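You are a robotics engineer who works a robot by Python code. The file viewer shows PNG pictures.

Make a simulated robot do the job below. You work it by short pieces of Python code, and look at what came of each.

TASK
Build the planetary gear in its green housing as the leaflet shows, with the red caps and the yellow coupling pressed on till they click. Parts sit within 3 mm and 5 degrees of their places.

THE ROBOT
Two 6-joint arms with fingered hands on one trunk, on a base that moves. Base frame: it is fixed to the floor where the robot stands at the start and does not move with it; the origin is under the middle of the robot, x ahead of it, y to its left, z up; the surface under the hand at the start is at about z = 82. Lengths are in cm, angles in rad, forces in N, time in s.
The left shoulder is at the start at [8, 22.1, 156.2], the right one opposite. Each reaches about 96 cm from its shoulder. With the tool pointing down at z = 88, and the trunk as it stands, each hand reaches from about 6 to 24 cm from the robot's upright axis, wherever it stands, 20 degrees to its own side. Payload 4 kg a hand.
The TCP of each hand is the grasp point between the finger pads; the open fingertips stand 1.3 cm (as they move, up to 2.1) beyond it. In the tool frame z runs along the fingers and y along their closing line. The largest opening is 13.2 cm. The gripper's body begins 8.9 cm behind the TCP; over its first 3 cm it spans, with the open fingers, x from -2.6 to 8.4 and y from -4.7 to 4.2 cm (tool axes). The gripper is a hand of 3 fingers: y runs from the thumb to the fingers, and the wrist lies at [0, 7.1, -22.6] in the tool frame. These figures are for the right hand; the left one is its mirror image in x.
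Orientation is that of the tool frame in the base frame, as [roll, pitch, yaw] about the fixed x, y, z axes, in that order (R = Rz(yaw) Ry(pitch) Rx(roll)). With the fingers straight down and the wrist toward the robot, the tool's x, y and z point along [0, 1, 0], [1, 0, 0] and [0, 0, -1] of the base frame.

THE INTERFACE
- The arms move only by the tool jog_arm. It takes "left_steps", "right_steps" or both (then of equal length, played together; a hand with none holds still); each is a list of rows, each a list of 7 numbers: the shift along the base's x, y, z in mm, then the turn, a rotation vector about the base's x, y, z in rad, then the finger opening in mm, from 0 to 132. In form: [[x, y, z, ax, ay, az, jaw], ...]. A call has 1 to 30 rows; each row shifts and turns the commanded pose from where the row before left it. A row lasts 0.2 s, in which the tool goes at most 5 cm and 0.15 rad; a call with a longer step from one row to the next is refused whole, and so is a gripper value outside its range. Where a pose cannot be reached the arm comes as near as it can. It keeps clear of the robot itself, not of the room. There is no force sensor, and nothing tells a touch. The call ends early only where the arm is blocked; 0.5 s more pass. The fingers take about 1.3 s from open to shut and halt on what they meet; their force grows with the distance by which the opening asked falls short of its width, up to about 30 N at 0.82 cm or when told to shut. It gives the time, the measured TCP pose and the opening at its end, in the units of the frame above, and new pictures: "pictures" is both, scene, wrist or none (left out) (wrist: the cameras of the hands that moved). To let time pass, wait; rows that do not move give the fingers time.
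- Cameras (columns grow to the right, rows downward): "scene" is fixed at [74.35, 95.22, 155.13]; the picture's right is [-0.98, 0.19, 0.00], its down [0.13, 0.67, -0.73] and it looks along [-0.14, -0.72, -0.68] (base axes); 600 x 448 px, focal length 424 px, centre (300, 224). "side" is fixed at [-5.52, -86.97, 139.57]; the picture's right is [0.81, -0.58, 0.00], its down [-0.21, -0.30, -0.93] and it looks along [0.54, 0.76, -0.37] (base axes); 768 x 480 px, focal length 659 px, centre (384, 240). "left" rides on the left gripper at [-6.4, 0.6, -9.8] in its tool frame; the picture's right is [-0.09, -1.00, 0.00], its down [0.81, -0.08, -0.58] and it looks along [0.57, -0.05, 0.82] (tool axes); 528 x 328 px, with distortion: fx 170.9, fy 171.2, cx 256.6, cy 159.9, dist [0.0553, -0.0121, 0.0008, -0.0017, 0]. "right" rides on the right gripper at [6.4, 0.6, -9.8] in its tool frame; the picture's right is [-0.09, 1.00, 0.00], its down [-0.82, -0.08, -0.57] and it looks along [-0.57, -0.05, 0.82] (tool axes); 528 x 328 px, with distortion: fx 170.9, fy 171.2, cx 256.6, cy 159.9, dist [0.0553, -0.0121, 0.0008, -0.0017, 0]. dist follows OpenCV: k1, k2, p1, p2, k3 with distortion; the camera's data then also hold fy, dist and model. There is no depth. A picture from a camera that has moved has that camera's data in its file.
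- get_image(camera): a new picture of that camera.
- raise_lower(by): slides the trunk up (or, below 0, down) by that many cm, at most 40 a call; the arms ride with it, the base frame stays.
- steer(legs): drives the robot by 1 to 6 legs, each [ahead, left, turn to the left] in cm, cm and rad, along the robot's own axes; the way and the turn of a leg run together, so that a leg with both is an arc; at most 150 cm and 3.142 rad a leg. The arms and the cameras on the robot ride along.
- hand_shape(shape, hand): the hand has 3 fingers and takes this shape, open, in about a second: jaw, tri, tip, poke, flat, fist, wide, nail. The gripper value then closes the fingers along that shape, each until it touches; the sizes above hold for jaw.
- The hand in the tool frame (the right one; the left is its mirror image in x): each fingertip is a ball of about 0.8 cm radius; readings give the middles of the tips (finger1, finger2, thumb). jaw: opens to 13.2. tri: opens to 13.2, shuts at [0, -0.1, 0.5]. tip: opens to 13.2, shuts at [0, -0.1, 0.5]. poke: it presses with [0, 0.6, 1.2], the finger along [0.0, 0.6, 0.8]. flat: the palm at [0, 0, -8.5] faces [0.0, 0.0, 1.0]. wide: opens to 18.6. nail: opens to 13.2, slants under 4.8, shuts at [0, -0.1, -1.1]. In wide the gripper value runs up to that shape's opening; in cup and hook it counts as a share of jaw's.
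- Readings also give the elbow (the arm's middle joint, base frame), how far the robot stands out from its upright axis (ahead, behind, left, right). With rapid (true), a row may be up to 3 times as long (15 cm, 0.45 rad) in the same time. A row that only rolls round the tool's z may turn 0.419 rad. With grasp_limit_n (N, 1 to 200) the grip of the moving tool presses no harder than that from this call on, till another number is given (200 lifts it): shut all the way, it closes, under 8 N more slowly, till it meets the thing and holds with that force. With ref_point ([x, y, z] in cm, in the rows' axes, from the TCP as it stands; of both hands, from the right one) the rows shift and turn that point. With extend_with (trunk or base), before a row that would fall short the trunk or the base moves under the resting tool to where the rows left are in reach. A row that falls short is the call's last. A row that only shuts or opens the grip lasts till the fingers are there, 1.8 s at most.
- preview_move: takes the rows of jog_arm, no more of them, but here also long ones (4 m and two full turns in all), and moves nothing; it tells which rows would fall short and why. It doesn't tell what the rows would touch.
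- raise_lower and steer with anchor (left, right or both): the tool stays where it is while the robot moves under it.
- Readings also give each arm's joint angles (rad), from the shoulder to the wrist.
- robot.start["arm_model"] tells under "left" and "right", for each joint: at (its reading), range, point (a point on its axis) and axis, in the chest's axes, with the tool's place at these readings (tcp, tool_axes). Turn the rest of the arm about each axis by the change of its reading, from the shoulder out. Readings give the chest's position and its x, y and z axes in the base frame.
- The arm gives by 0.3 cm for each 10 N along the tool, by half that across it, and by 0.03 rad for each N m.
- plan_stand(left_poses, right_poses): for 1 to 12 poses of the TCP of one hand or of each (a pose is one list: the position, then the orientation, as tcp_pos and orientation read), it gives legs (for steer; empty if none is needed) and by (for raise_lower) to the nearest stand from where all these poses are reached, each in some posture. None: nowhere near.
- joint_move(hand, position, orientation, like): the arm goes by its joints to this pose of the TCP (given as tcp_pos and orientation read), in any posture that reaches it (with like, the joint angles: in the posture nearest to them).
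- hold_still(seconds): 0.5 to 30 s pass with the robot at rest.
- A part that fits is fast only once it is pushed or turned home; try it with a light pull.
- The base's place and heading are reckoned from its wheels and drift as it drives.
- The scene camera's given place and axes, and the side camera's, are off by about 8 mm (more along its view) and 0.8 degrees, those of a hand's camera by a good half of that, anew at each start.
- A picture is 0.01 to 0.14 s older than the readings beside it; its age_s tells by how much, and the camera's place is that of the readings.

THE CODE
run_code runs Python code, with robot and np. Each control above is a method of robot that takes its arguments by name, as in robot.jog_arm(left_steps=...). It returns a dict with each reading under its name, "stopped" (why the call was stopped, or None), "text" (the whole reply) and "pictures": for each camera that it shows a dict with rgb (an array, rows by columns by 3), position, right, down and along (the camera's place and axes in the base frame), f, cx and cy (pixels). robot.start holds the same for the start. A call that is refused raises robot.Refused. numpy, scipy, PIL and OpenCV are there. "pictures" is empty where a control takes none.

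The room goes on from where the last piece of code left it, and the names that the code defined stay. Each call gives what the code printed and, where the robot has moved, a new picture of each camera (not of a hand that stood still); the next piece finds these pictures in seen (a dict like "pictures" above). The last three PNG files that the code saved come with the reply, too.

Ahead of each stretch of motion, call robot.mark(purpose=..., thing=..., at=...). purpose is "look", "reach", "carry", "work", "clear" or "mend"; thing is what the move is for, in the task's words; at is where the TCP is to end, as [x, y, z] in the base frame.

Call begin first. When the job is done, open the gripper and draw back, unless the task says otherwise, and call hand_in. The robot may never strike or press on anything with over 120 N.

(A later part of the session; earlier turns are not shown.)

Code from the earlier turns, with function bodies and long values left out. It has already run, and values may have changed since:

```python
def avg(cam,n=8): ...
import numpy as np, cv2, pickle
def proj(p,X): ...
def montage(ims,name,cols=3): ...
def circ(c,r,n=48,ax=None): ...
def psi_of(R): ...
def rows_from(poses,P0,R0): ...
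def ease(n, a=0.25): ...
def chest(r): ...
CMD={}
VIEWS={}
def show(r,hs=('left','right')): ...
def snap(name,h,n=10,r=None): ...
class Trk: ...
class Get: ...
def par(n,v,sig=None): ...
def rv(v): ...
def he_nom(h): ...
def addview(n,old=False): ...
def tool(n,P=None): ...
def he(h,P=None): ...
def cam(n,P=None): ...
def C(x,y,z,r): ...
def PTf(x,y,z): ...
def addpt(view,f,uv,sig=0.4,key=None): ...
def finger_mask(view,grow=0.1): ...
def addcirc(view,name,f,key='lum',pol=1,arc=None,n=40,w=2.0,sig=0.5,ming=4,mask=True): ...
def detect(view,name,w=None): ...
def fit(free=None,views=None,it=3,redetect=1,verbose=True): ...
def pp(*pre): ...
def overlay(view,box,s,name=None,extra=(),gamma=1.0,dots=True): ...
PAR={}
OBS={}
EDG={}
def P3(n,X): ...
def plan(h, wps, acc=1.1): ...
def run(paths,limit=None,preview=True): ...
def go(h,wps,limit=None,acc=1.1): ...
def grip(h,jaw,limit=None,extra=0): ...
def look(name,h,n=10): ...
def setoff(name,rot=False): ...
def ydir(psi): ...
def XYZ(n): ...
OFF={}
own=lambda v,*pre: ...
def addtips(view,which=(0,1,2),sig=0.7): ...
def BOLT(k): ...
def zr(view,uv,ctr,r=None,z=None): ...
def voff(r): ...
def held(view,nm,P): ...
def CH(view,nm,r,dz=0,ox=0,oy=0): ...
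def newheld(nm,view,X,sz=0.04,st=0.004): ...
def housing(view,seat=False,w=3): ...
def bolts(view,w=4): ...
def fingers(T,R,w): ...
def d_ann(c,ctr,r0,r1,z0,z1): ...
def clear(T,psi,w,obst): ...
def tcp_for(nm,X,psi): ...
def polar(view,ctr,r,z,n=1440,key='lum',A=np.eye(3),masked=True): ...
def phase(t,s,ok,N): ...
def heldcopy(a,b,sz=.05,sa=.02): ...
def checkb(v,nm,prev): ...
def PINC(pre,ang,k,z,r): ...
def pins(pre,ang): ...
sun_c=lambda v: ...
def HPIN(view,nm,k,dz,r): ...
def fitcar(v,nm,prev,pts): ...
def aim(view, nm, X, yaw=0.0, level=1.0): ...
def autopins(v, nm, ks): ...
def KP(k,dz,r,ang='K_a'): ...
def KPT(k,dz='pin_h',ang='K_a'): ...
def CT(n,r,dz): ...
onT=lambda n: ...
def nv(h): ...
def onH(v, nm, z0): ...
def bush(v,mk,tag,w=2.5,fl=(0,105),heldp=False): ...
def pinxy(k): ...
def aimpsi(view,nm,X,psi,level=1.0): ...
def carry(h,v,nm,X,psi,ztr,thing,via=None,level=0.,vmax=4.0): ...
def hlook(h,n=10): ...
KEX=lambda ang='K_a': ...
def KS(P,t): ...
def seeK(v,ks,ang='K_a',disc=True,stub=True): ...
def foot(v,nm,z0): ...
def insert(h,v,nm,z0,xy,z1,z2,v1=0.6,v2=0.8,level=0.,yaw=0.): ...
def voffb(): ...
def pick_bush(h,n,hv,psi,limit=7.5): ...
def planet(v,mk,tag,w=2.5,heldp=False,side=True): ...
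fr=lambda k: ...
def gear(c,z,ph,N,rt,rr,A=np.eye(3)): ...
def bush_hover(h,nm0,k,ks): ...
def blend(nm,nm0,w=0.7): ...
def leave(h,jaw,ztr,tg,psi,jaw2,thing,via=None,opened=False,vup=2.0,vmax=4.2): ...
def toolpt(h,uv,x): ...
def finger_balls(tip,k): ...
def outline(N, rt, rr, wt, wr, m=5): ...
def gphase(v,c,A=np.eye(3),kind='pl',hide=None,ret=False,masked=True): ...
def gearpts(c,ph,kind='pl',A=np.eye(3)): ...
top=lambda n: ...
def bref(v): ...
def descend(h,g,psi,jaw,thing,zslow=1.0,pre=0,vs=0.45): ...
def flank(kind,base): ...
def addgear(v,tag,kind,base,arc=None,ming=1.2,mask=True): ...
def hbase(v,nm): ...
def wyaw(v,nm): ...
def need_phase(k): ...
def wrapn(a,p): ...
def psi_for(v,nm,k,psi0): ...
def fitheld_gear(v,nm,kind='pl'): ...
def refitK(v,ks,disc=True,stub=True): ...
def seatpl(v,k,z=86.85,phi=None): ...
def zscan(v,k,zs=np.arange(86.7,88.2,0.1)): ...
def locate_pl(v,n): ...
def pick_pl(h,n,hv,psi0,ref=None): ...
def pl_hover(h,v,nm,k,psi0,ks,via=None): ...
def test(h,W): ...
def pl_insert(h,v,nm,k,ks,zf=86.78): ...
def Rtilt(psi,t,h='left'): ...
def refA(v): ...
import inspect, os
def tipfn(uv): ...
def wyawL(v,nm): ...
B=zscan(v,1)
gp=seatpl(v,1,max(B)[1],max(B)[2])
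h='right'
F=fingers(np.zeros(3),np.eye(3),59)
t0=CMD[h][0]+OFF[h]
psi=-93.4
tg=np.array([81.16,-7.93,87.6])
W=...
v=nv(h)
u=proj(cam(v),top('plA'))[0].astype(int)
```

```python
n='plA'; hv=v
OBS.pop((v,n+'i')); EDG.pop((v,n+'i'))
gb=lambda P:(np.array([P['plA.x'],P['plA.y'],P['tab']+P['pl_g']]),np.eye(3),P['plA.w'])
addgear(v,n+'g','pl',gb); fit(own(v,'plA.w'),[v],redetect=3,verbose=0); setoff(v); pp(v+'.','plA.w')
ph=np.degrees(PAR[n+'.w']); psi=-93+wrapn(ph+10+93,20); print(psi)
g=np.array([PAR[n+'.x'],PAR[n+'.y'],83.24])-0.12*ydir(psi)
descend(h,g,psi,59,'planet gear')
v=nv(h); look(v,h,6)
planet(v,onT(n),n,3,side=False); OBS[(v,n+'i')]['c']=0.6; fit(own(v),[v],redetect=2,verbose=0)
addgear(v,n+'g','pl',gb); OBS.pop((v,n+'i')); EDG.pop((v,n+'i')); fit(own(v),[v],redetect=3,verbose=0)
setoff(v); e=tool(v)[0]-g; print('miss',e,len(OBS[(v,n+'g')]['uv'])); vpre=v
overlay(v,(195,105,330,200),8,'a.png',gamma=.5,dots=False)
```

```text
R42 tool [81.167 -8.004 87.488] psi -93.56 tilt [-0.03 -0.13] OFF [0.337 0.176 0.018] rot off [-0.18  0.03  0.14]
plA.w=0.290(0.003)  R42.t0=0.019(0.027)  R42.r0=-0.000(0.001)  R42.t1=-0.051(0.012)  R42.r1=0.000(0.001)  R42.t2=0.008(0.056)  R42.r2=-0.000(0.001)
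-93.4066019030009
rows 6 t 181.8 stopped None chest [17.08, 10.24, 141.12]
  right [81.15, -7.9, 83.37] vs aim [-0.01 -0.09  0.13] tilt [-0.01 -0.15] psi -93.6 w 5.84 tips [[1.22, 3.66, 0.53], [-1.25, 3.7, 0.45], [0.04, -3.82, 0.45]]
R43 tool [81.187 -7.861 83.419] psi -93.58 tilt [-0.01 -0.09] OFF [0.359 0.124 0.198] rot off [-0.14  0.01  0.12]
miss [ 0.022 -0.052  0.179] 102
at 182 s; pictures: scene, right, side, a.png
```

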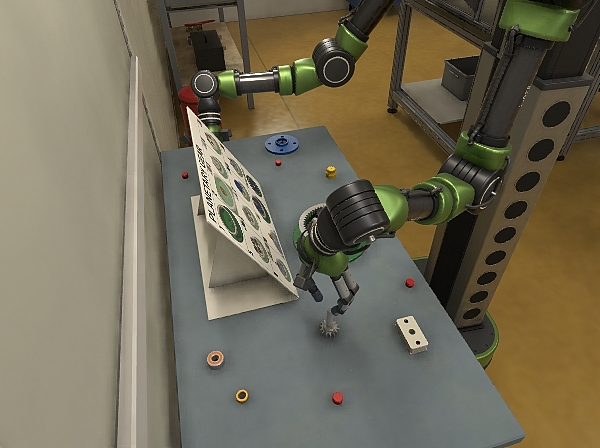

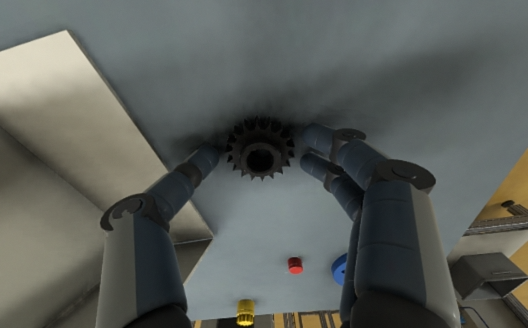

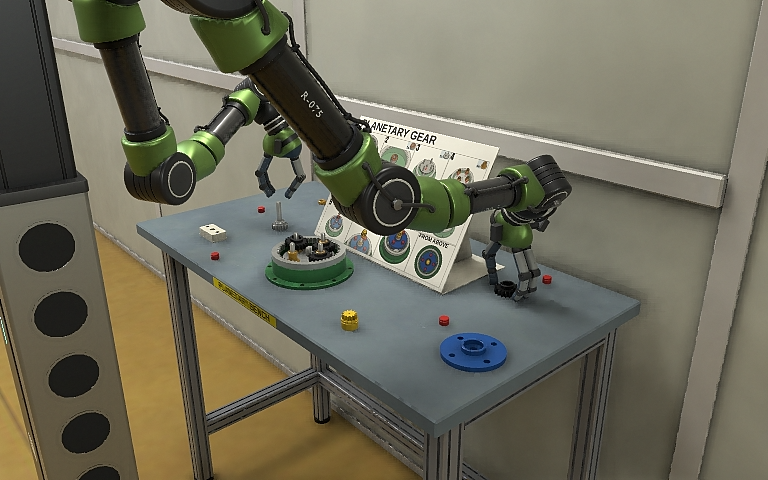

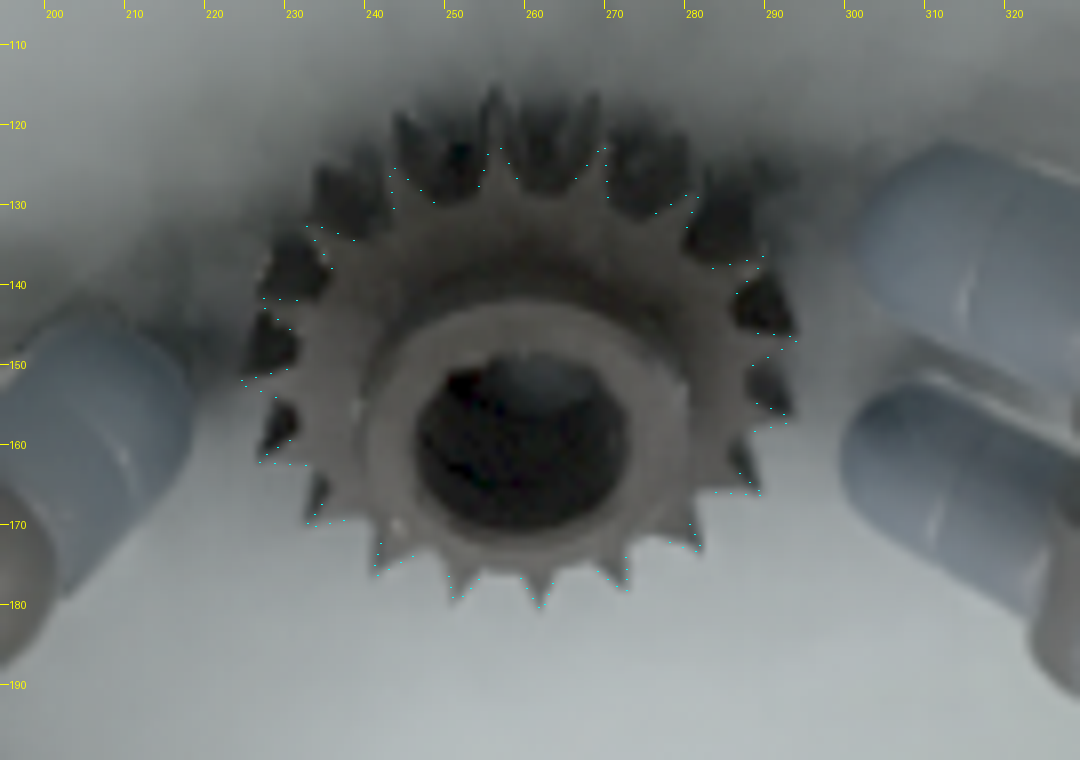

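```python
r=grip(h,0,limit=9)
OFF[h][2]=0.06
robot.mark(purpose='carry',thing='planet gear',at=[51.5,23.3,91.4])
go(h,[dict(d=[0,0,1.6],v=0.8)])
v=nv(h); look(v,h,5)
for i in range(3): PAR['%s.t%d'%(v,i)]=PAR['%s.t%d'%(vpre,i)]
T=tool(v)[0]; nm='h'+v; newheld(nm,v,T+[*(top('plA')-tool(vpre)[0])],0.06,0.04)
for it in range(2): fitheld_gear(v,nm)
overlay(v,(205,105,320,200),9,'a.png',gamma=.5,dots=False)
```

```text
rows 1 t 182.6 stopped None chest [16.95, 10.32, 141.07]
  right [81.18, -7.85, 83.4] vs aim [-0.01  0.01 -0.02] tilt [ 0.11 -0.16] psi -93.6 w 4.59 tips [[1.19, 2.97, 0.47], [-1.2, 3.24, 0.48], [-0.07, -3.23, 0.46]]
rows 3 t 183.9 stopped None chest [17.01, 10.35, 141.04]
  right [81.19, -8.04, 84.81] vs aim [ 0.   -0.18 -0.07] tilt [-0.   -0.03] psi -93.6 w 2.6 tips [[1.19, 1.98, 0.48], [-1.27, 2.14, 0.5], [0.02, -1.9, 0.32]]
hR44.x=-0.009(0.048)  hR44.y=0.063(0.025)  hR44.z=0.304(0.058)  hR44.a=0.003(0.034)  hR44.b=-0.012(0.022)  hR44.w=0.047(0.012)
tooth angle 19.05 (np.float64(2.0), np.float64(1.2394347500024778))
hR44.x=0.008(0.045)  hR44.y=0.069(0.025)  hR44.z=0.306(0.058)  hR44.a=0.011(0.033)  hR44.b=-0.012(0.022)  hR44.w=0.051(0.011)
tooth angle 19.33 (np.float64(2.5), np.float64(1.2424342802429804))
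at 184 s; pictures: scene, right, side, a.png
```

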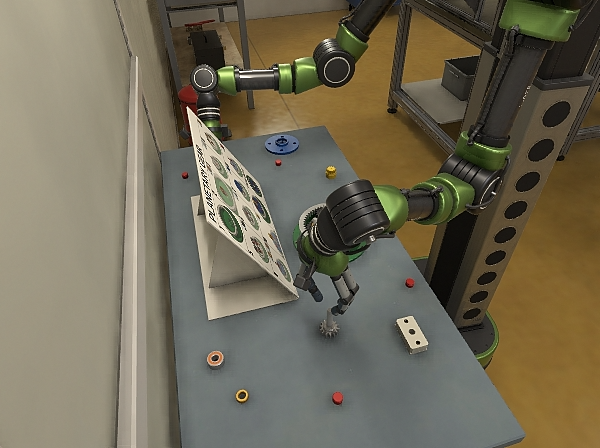

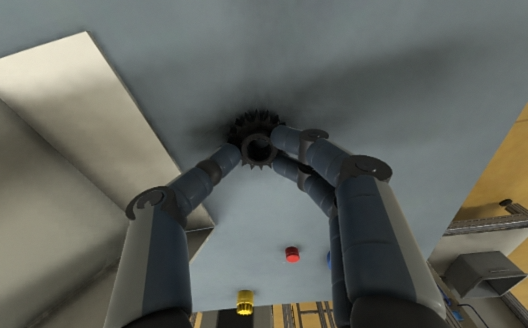

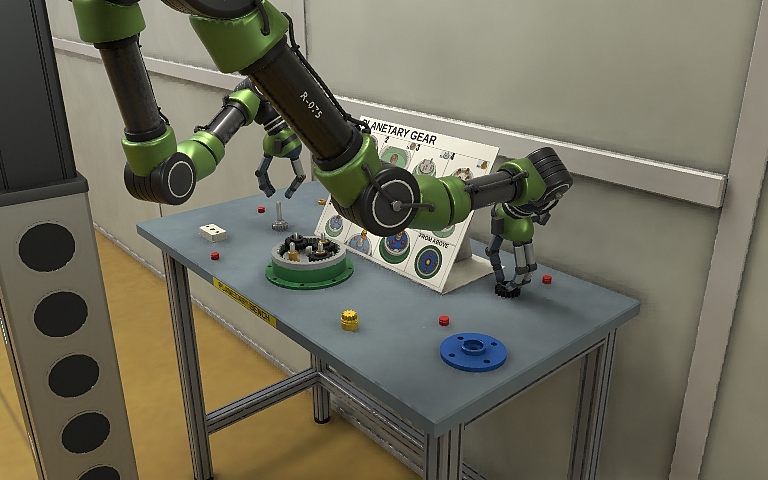

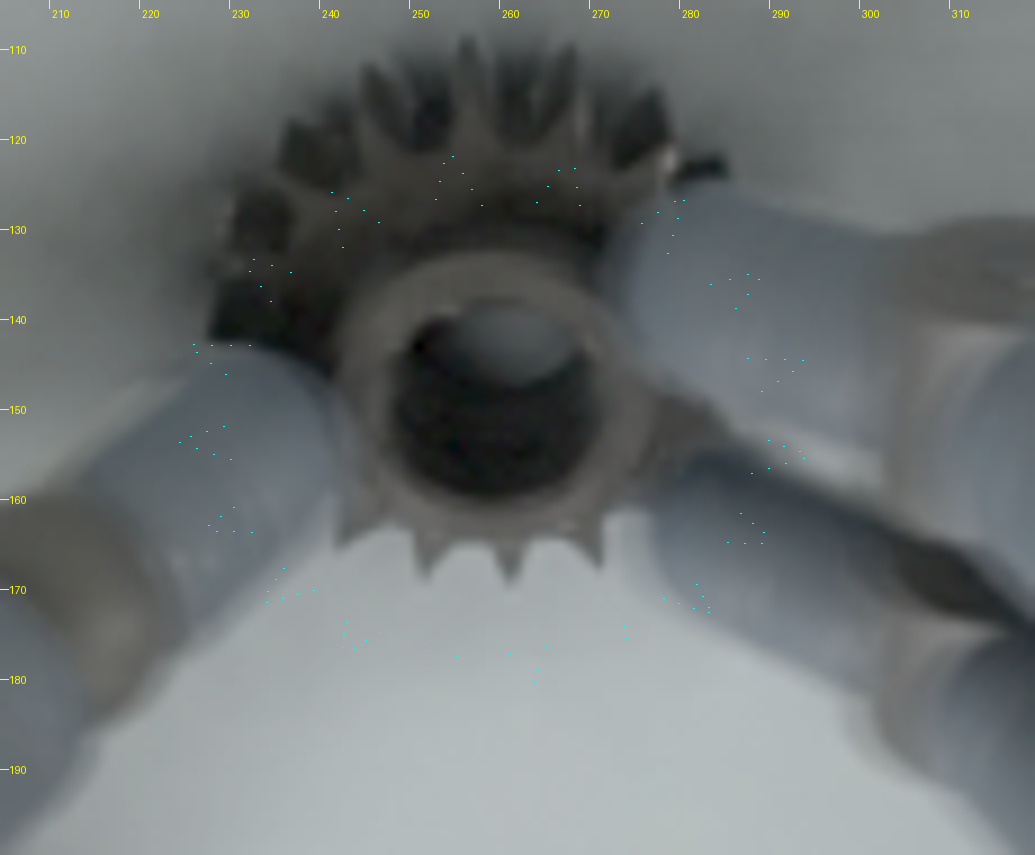

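```python
for k in [k for k in OBS if k[0]==v]: OBS.pop(k); EDG.pop(k,None)
planet(v,onT(n),n,4,side=False); OBS[(v,n+'i')]['c']=0.6; fit(own(v),[v],redetect=2,verbose=0)
print(gphase(v,top(n)))
addgear(v,n+'g','pl',gb); fit(own(v,'plA.w'),[v],redetect=3,verbose=0); pp(v+'.','plA.w'); o=OFF[h].copy(); setoff(v); print(o)
overlay(v,(205,95,320,190),9,'a.png',[gearpts(top(n),np.degrees(PAR['plA.w']))],gamma=.5,dots=False)
for vv in ['L36','L37','L44','L45','L46','R38','R39','R42','R43','R44']: print(vv,tool(vv)[0].round(2),VIEWS[vv]['tcp'],VIEWS[vv]['cmd'][0].round(2),VIEWS[vv]['tips'].tolist())
```

```text
(np.float64(16.5), np.float64(2.080570734293362))
plA.w=0.282(0.004)  R44.t0=0.043(0.029)  R44.r0=0.000(0.001)  R44.t1=0.076(0.009)  R44.r1=0.000(0.001)  R44.t2=0.030(0.048)  R44.r2=-0.000(0.001)
R44 tool [81.212 -7.875 84.827] psi -93.62 tilt [ 0.03 -0.08] OFF [0.384 0.111 0.005] rot off [-0.13 -0.03  0.09]
[0.359 0.124 0.06 ]
L36 [72.77 51.26 83.37] [72.88 51.19 83.43] [72.52 51.16 83.35] [[-1.13, 2.92, 0.49], [1.18, 2.9, 0.47], [0.01, -2.96, 0.45]]
L37 [72.71 51.41 84.83] [72.68 51.44 84.82] [72.52 51.16 84.75] [[-1.13, 2.92, 0.49], [1.18, 2.9, 0.47], [0.01, -2.96, 0.45]]
L44 [50.46 38.17 83.4 ] [50.58 38.04 83.5 ] [50.34 37.95 83.31] [[-1.24, 3.72, 0.49], [1.2, 3.72, 0.52], [-0.03, -3.83, 0.4]]
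L45 [50.46 38.17 83.4 ] [50.61 38.02 83.53] [50.34 37.95 83.31] [[-1.2, 2.97, 0.56], [1.16, 2.9, 0.55], [-0.05, -3.17, 0.53]]
L46 [59.49 24.19 91.38] [59.61 24.2  91.31] [59.23 24.   91.33] [[-1.12, 2.8, 0.53], [1.14, 2.83, 0.49], [-0.04, -2.88, 0.43]]
R38 [ 89.35 -15.94  83.44] [ 89.23 -15.9   83.46] [ 88.96 -15.96  83.3 ] [[1.2, 3.67, 0.54], [-1.21, 3.71, 0.48], [-0.04, -3.74, 0.45]]
R39 [ 89.35 -15.94  83.44] [ 89.4  -16.05  83.55] [ 88.96 -15.96  83.3 ] [[1.16, 3.01, 0.59], [-1.23, 3.13, 0.59], [0.0, -3.07, 0.4]]
R42 [81.17 -8.   87.49] [81.24 -7.93 87.44] [80.83 -8.18 87.47] [[1.22, 3.66, 0.53], [-1.25, 3.7, 0.45], [0.04, -3.82, 0.45]]
R43 [81.19 -7.86 83.42] [81.15 -7.9  83.37] [80.83 -7.99 83.22] [[1.22, 3.66, 0.53], [-1.25, 3.7, 0.45], [0.04, -3.82, 0.45]]
R44 [81.21 -7.87 84.83] [81.19 -8.04 84.81] [80.83 -7.99 84.82] [[1.19, 1.98, 0.48], [-1.27, 2.14, 0.5], [0.02, -1.9, 0.32]]
at 184 s; pictures: a.png
```

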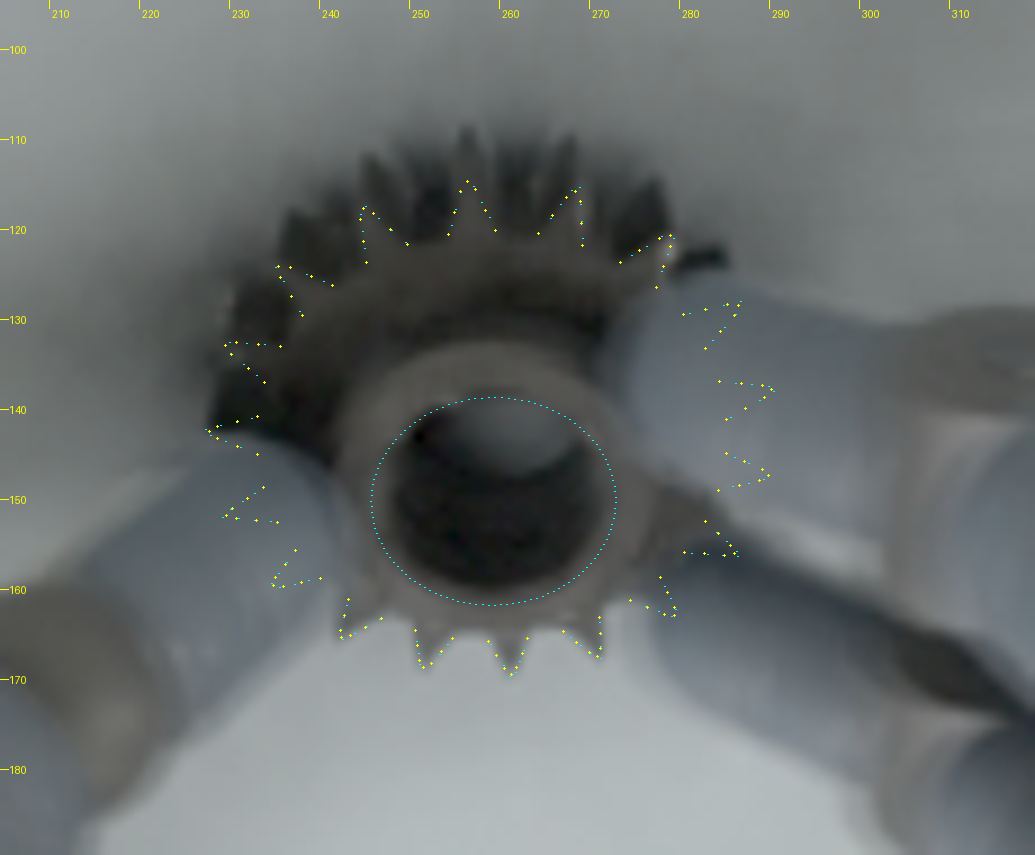

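```python
OFF[h][2]=0.02
psi=-93.6
g=np.array([PAR[n+'.x'],PAR[n+'.y'],83.39])-0.12*ydir(psi)
robot.mark(purpose='mend',thing='planet gear',at=list(map(float,g)))
P_,R_,j_=CMD[h]; pre=[(P_,R_,59)]; save=CMD[h]; CMD[h]=[P_,R_,59]
rest=plan(h,[dict(p=g+[0,0,0.6],v=0.7),dict(p=g,v=0.4)]); CMD[h]=save
run({h:pre+rest})
r=grip(h,0,limit=11,extra=1)
v=nv(h); look(v,h,5)
addgear(v,n+'g','pl',gb); fit(own(v),[v],redetect=3,verbose=0); o=OFF[h].copy(); setoff(v)
overlay(v,(205,105,320,200),9,'a.png',gamma=.5,dots=False)
```

```text
rows 4 t 186.2 stopped None chest [16.98, 10.34, 141.04]
  right [81.14, -7.87, 83.32] vs aim [-0.03 -0.06 -0.07] tilt [-0.01 -0.15] psi -93.6 w 5.86 tips [[1.13, 3.7, 0.53], [-1.17, 3.73, 0.59], [-0.01, -3.91, 0.36]]
rows 2 t 187.5 stopped None chest [16.93, 10.28, 141.08]
  right [81.23, -8.03, 83.43] vs aim [ 0.06 -0.22  0.04] tilt [ 0.11 -0.16] psi -93.6 w 4.38 tips [[1.16, 2.85, 0.53], [-1.23, 2.91, 0.55], [0.07, -3.18, 0.37]]
R45 tool [81.251 -7.927 83.452] psi -93.63 tilt [ 0.06 -0.11] OFF [ 0.47  -0.007  0.082] rot off [-0.16 -0.06  0.08]
at 188 s; pictures: scene, right, side, a.png
```

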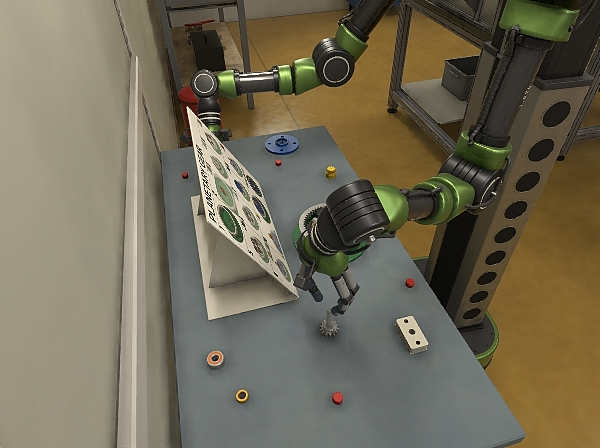

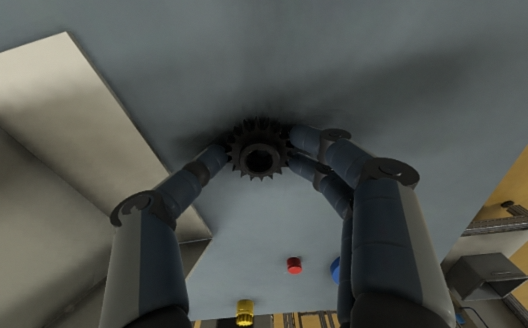

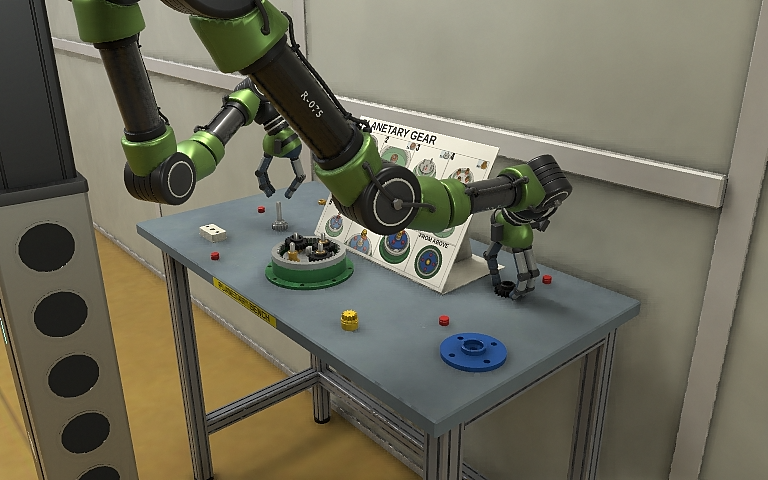

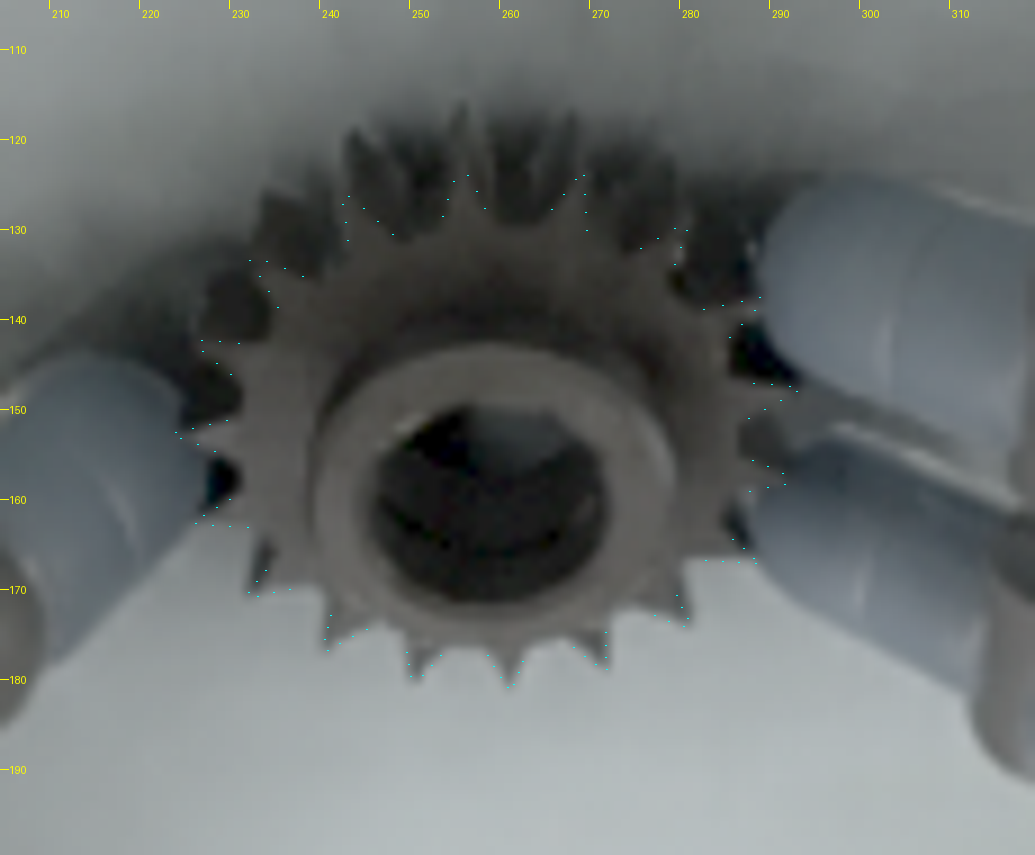

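```python
vpre=v
r=grip(h,0,limit=17,extra=1)
```

```text
rows 2 t 188.2 stopped None chest [16.96, 10.27, 141.07]
  right [81.16, -7.87, 83.44] vs aim [-0.09  0.06 -0.01] tilt [-0.02 -0.26] psi -93.6 w 4.19 tips [[1.18, 2.78, 0.54], [-1.24, 2.79, 0.53], [0.03, -2.88, 0.32]]
at 188 s; pictures: scene, side
```

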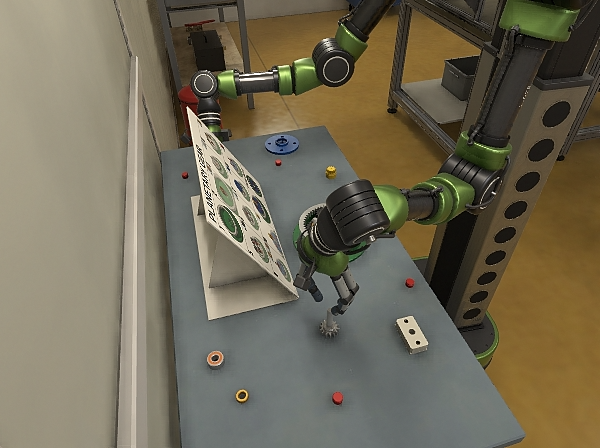

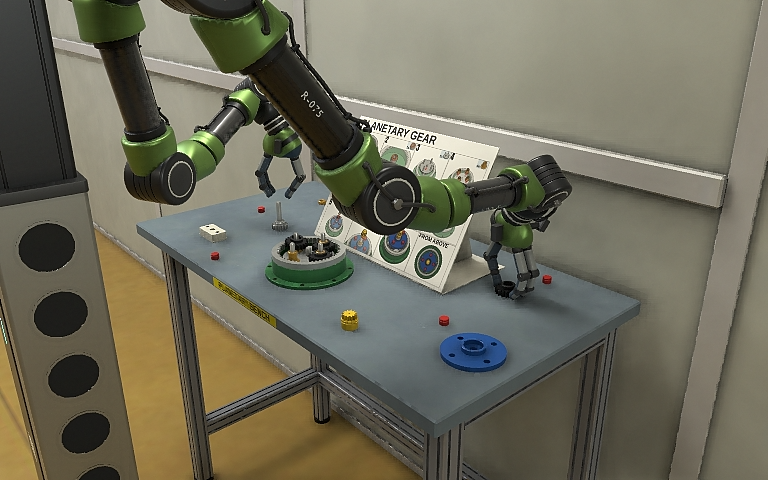

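```python
robot.mark(purpose='carry',thing='planet gear',at=[51.5,23.3,91.4])
go(h,[dict(d=[0,0,1.0],v=0.5)])
v=nv(h); look(v,h,4)
T=tool(v)[0]; nm='h'+v; newheld(nm,v,T+[*(top('plA')-tool(vpre)[0])],0.06,0.04)
for it in range(2): fitheld_gear(v,nm)
overlay(v,(205,105,320,200),9,'a.png',gamma=.5,dots=False)
```

```text
rows 3 t 189.3 stopped None chest [17.0, 10.31, 140.93]
  right [81.1, -7.88, 84.36] vs aim [-0.15  0.05 -0.09] tilt [-0.   -0.03] psi -93.6 w 4.13 tips [[1.18, 2.78, 0.54], [-1.24, 2.79, 0.53], [0.03, -2.88, 0.32]]
hR46.x=-0.096(0.035)  hR46.y=0.063(0.009)  hR46.z=0.324(0.050)  hR46.a=-0.008(0.012)  hR46.b=-0.014(0.011)  hR46.w=0.010(0.005)
tooth angle 17.02 (np.float64(1.25), np.float64(1.8162714927681431))
hR46.x=-0.109(0.034)  hR46.y=0.099(0.009)  hR46.z=0.307(0.049)  hR46.a=0.013(0.012)  hR46.b=0.006(0.009)  hR46.w=-0.008(0.004)
tooth angle 15.95 (np.float64(0.5), np.float64(2.0786393635428557))
at 189 s; pictures: scene, right, side, a.png
```

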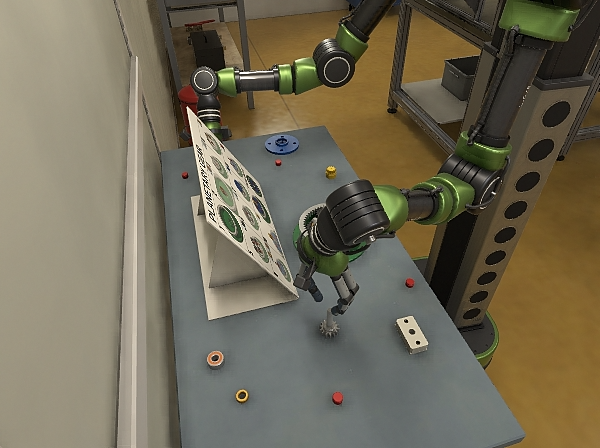

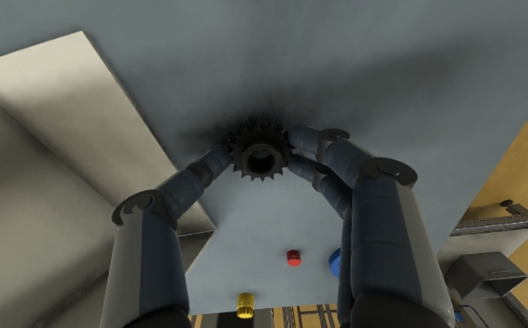

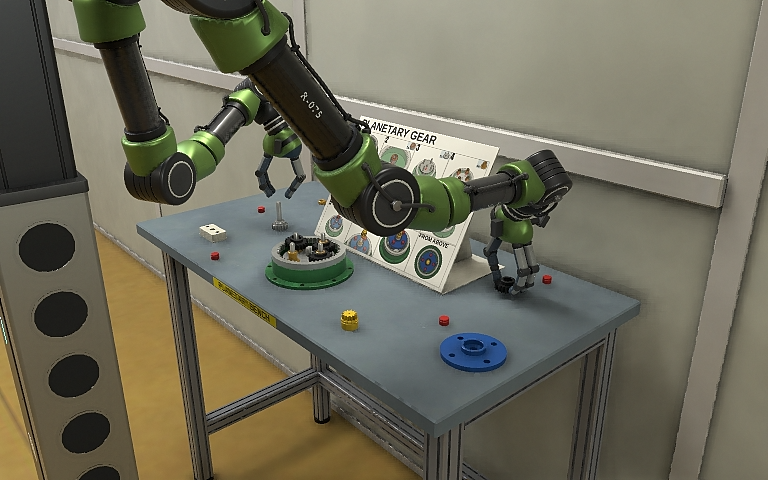

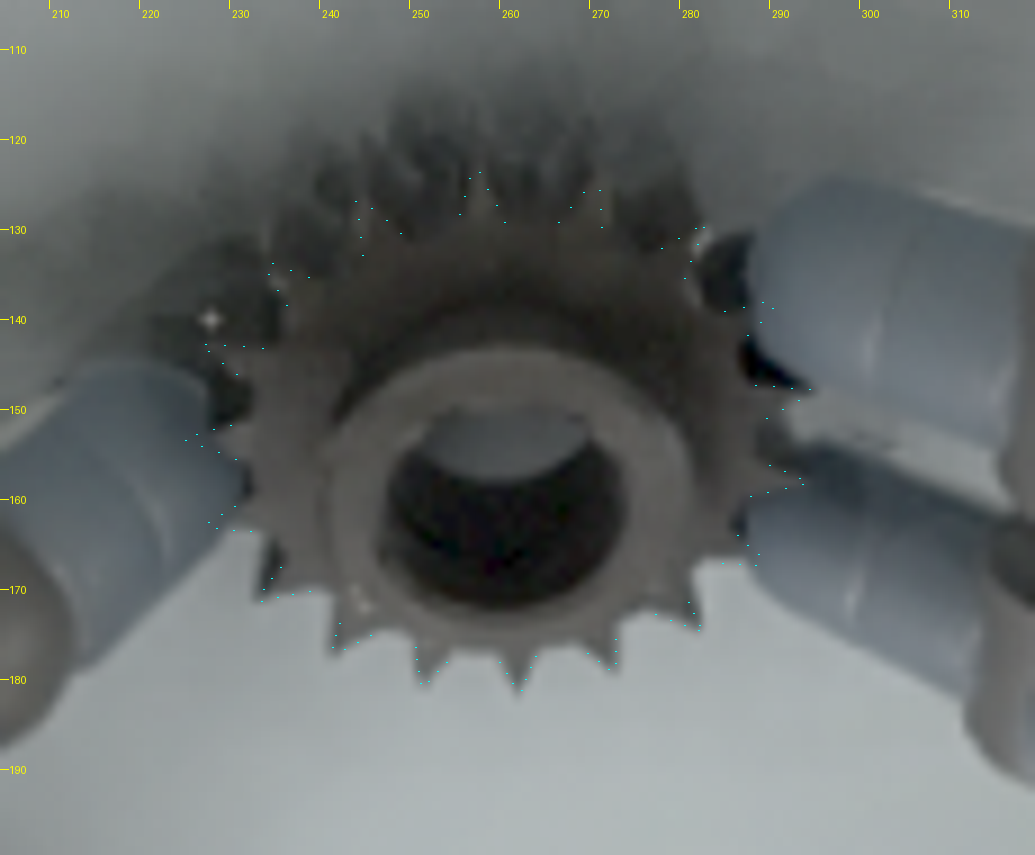

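```python
PAR[nm+'.a']*=0.5; PAR[nm+'.b']*=0.5
print(psi_for(v,nm,2,-88), pinxy(2), need_phase(2))
v,nm=pl_hover(h,v,nm,2,-88,[0,1,3],via=(60,-9))
```

```text
-90.47373247220166 [51.497 23.338 89.435] 19.039292213242504
psi -90.47373247220166
rows 22 t 194.4 stopped None chest [16.84, 10.4, 140.95]
  right [51.57, 23.71, 91.29] vs aim [-0.04  0.27 -0.15] tilt [-0.   -0.09] psi -90.3 w 4.16 tips [[1.18, 2.78, 0.54], [-1.24, 2.79, 0.53], [0.03, -2.88, 0.32]]
R47 tool [51.512 23.723 91.362] psi -90.33 tilt [ 0.05 -0.05] OFF [0.375 0.28  0.002] rot off [-0.1  -0.06  0.29]
hR47.x=-0.058(0.015)  hR47.y=0.100(0.008)  hR47.z=0.303(0.019)  hR47.a=0.009(0.005)  hR47.b=0.004(0.005)  hR47.w=0.344(0.003)
tooth angle 19.36 (np.float64(19.5), np.float64(2.0628959749227485))
K [-0.084 -0.014  2.096] 8.58 [(0, 10), (1, 16), (3, 15)]
R47 tool [51.512 23.726 91.355] psi -90.33 tilt [ 0.06 -0.07] OFF [ 0.375  0.283 -0.004] rot off [-0.12 -0.06  0.29]
foot - pin [-0.046  0.343  0.417] need 17.907401394733142 have 19.363561296683677
at 194 s; pictures: scene, right, side, a.png
```

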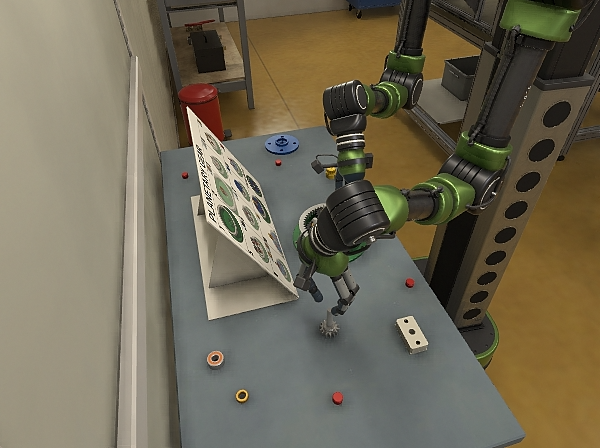

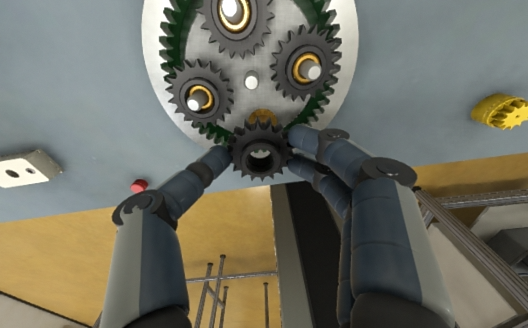

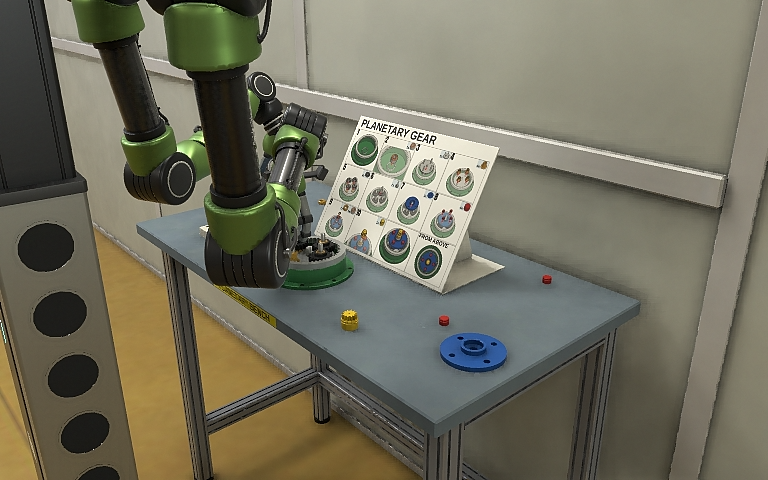

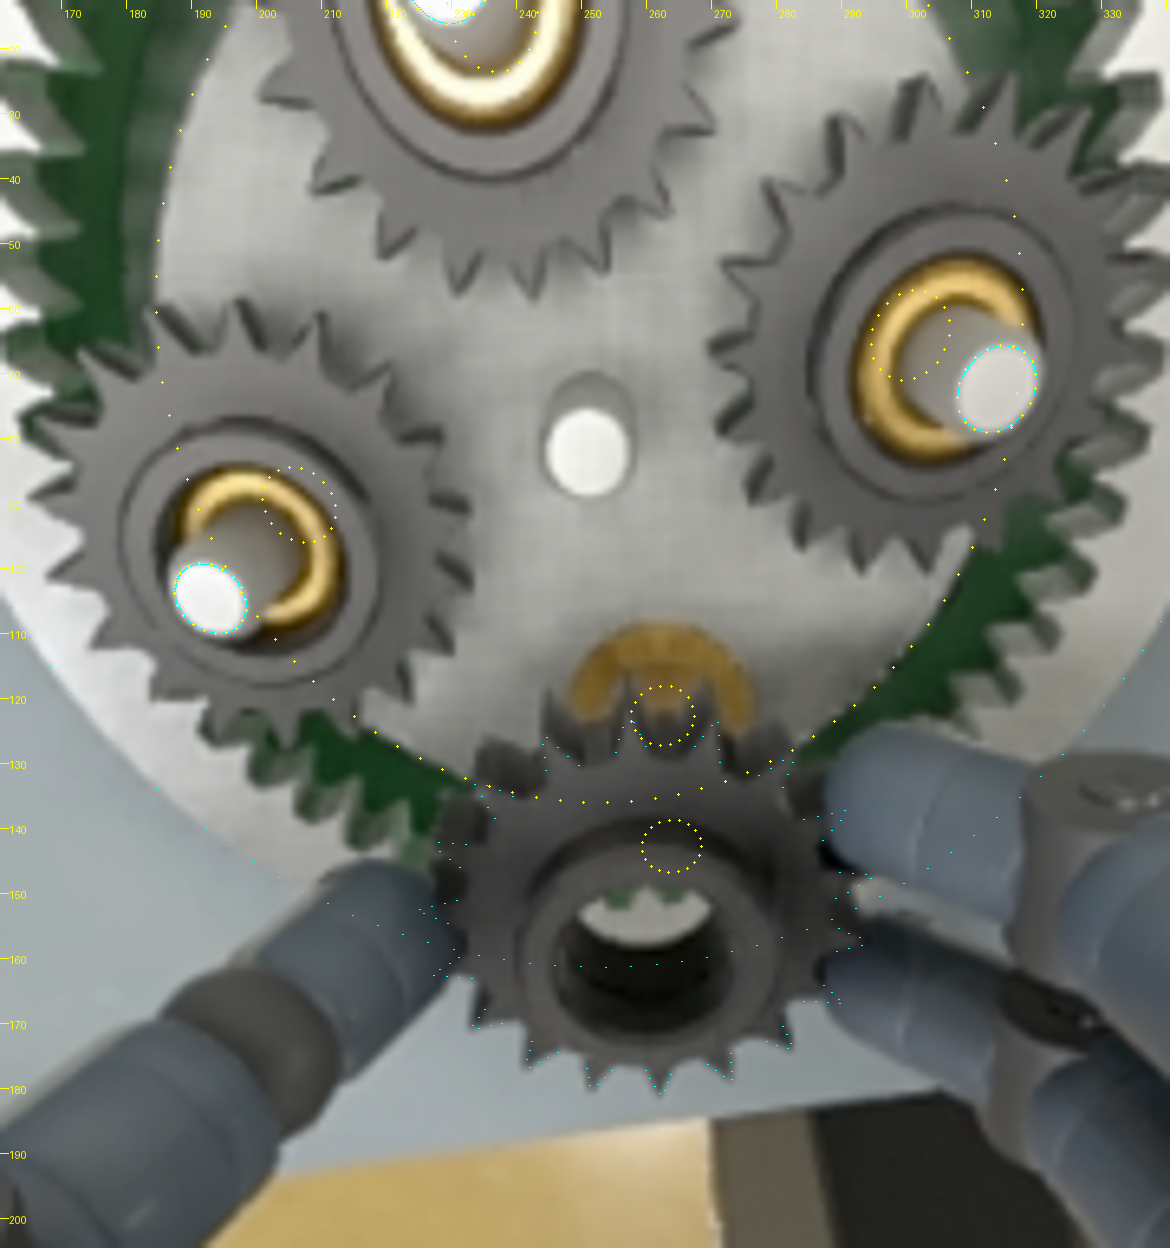

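```python
for k in (0,1,3):
    B=zscan(v,k); print(k,max(B)); seatpl(v,k,max(B)[1],max(B)[2])
vh=v
v=pl_insert(h,v,nm,2,[0,1,3])
```

```text
0 (np.float64(0.792), np.float64(86.8), np.float64(2.5))
P0 [-0.039 -0.051 87.154] phase 2.9 (np.float64(2.5), np.float64(2.565328409889116)) need 18.0
1 (np.float64(0.859), np.float64(87.5), np.float64(10.75))
P1 [ 0.035 -0.042 87.549] phase 10.8 (np.float64(10.75), np.float64(1.5755577800365894)) need 15.8
3 (np.float64(0.797), np.float64(86.8), np.float64(5.5))
P3 [-0.036  0.024 86.775] phase 4.6 (np.float64(5.5), np.float64(1.6837535837698436)) need 0.1
rows 7 t 196.3 stopped None chest [16.84, 10.41, 140.95]
  right [51.72, 23.18, 88.23] vs aim [ 0.16 -0.2  -0.05] tilt [-0.12 -0.26] psi -91.9 w 4.16 tips [[1.17, 2.69, 0.54], [-1.2, 2.65, 0.5], [-0.03, -2.95, 0.42]]
R48 tool [51.625 23.369 88.326] psi -91.88 tilt [-0.06 -0.26] OFF [0.44  0.271 0.039] rot off [-0.31  0.06  0.2 ]
hR48.x=-0.046(0.029)  hR48.y=0.048(0.008)  hR48.z=0.294(0.041)  hR48.a=0.006(0.010)  hR48.b=0.010(0.008)  hR48.w=0.345(0.004)
tooth angle 17.88 (np.float64(19.75), np.float64(1.9357179423552189))
foot - pin [ 0.083  0.03  -2.603] 86.83197748529022 need 17.907401394733142 have 17.88327987996242
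rows 1 t 197.5 stopped None chest [16.82, 10.4, 140.95]
  right [51.69, 23.2, 88.18] vs aim [ 0.06 -0.17 -0.15] tilt [-0.12 -0.26] psi -91.9 w 5.64 tips [[1.18, 3.5, 0.52], [-1.17, 3.75, 0.47], [-0.06, -3.55, 0.32]]
R49 tool [51.589 23.379 88.27 ] psi -91.89 tilt [-0.06 -0.26] OFF [ 0.404  0.281 -0.017] rot off [-0.31  0.06  0.18]
K [-0.09  -0.013  2.096] 8.43 [(0, 8), (1, 16), (3, 15)]
R49 tool [51.591 23.381 88.262] psi -91.89 tilt [-0.07 -0.27] OFF [ 0.405  0.283 -0.025] rot off [-0.32  0.07  0.18]
(np.float64(0.702), np.float64(86.9), np.float64(19.75))
P2 [-0.014  0.026 86.866] phase 19.4 (np.float64(19.75), np.float64(1.6960948469974393)) need 18.2
at 198 s; pictures: scene, right, side, a.png
```

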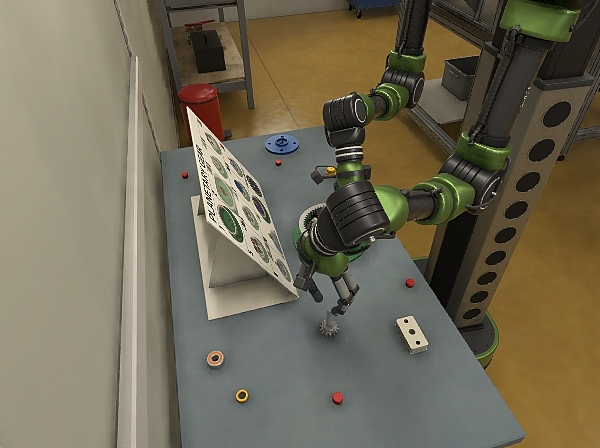

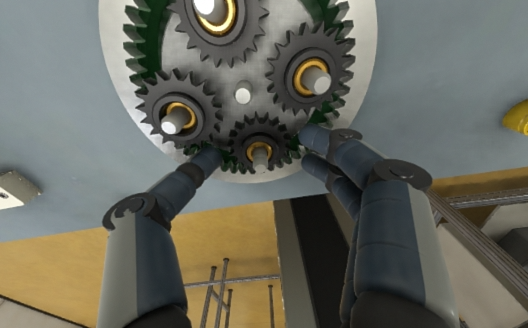

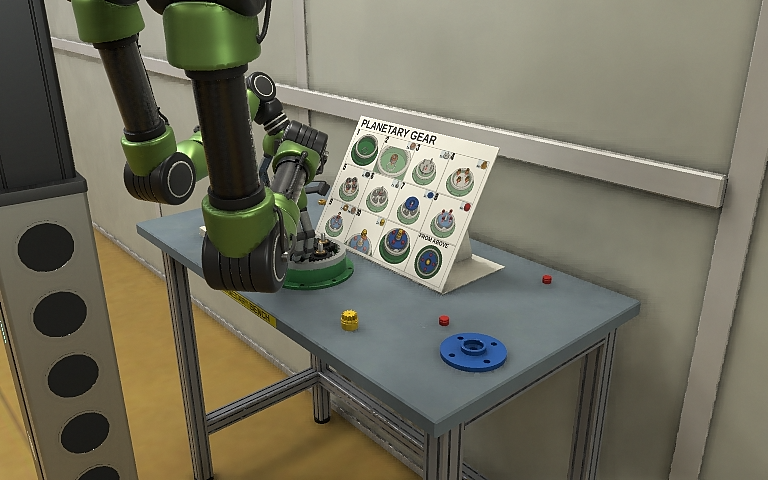

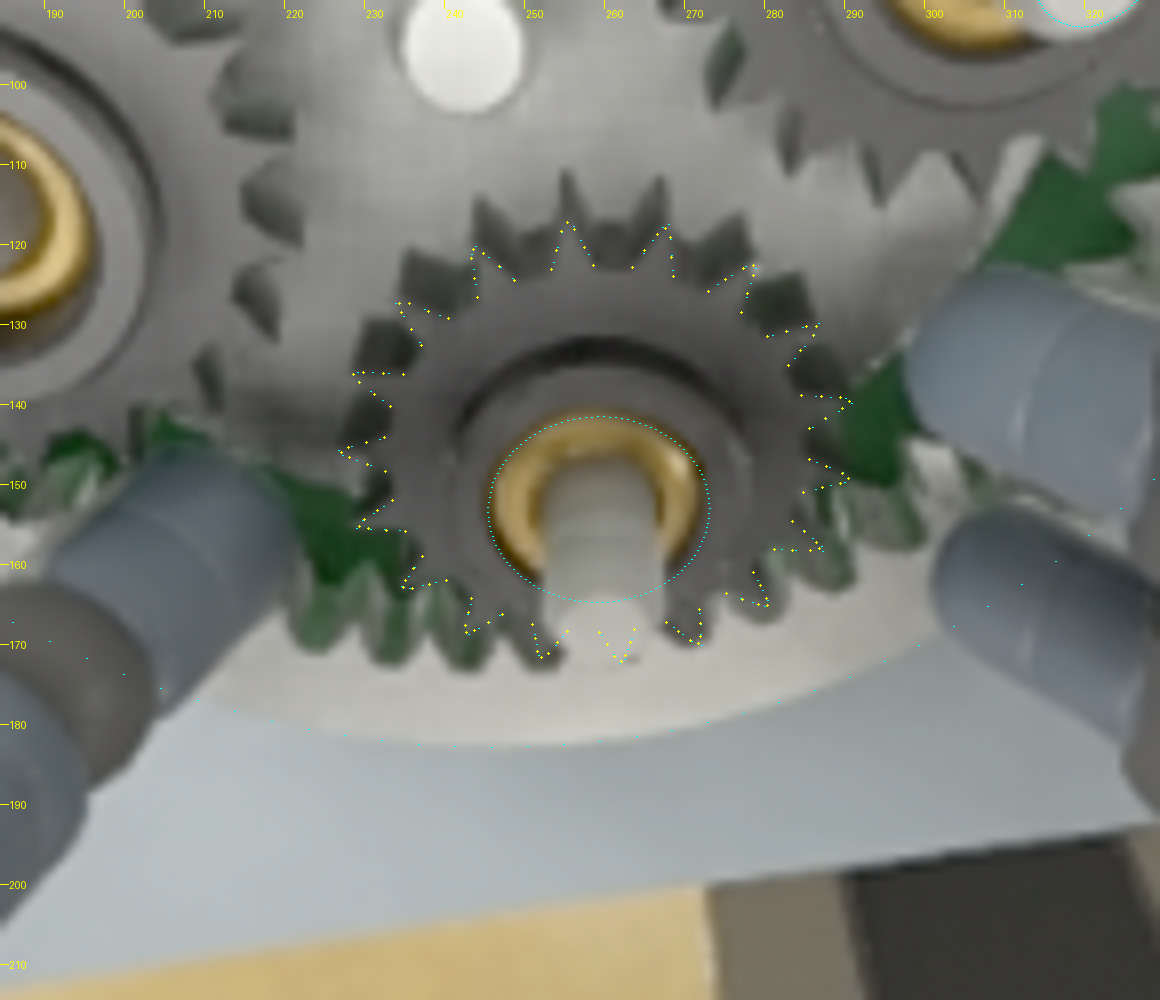

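```python
v='R49'
for k in [k for k in OBS if k[1].startswith('P1')]: OBS.pop(k); EDG.pop(k,None)
P=pinxy(1); n='P1'
par(n+'.x',P[0],0.1); par(n+'.y',P[1],0.1); par(n+'.z',87.5,0.5); par(n+'.a',0,0.1); par(n+'.b',0,0.1); par(n+'.w',np.radians(10.8))
b1=lambda P:(np.array([P['P1.x'],P['P1.y'],P['P1.z']]),rv([P['P1.a'],P['P1.b'],0]),P['P1.w'])
for vv in ('R47','R49'): addgear(vv,'P1g','pl',b1)
fit(own(n),['R47','R49'],redetect=4,verbose=0); pp('P1.'); c,A,w=b1(PAR); print(c-P,A[:,2])
ims=[]
for vv in ('R47','R49'):
    u=proj(cam(vv),c)[0].astype(int); ims.append(overlay(vv,(u[0]-52,u[1]-50,u[0]+52,u[1]+50),6.5,None,[gearpts(c,np.degrees(w),'pl',A),circ(c+.838*A[:,2],1.32,40,A)],gamma=.7,dots=False))
montage(ims,'a.png',2)
```

```text
P1.x=54.894(0.010)  P1.y=27.794(0.016)  P1.z=87.658(0.035)  P1.w=0.192(0.003)  P1.a=0.149(0.010)  P1.b=0.029(0.010)
[ 0.012 -0.069 -1.776] [ 0.029 -0.148  0.989]
at 198 s; pictures: a.png
```

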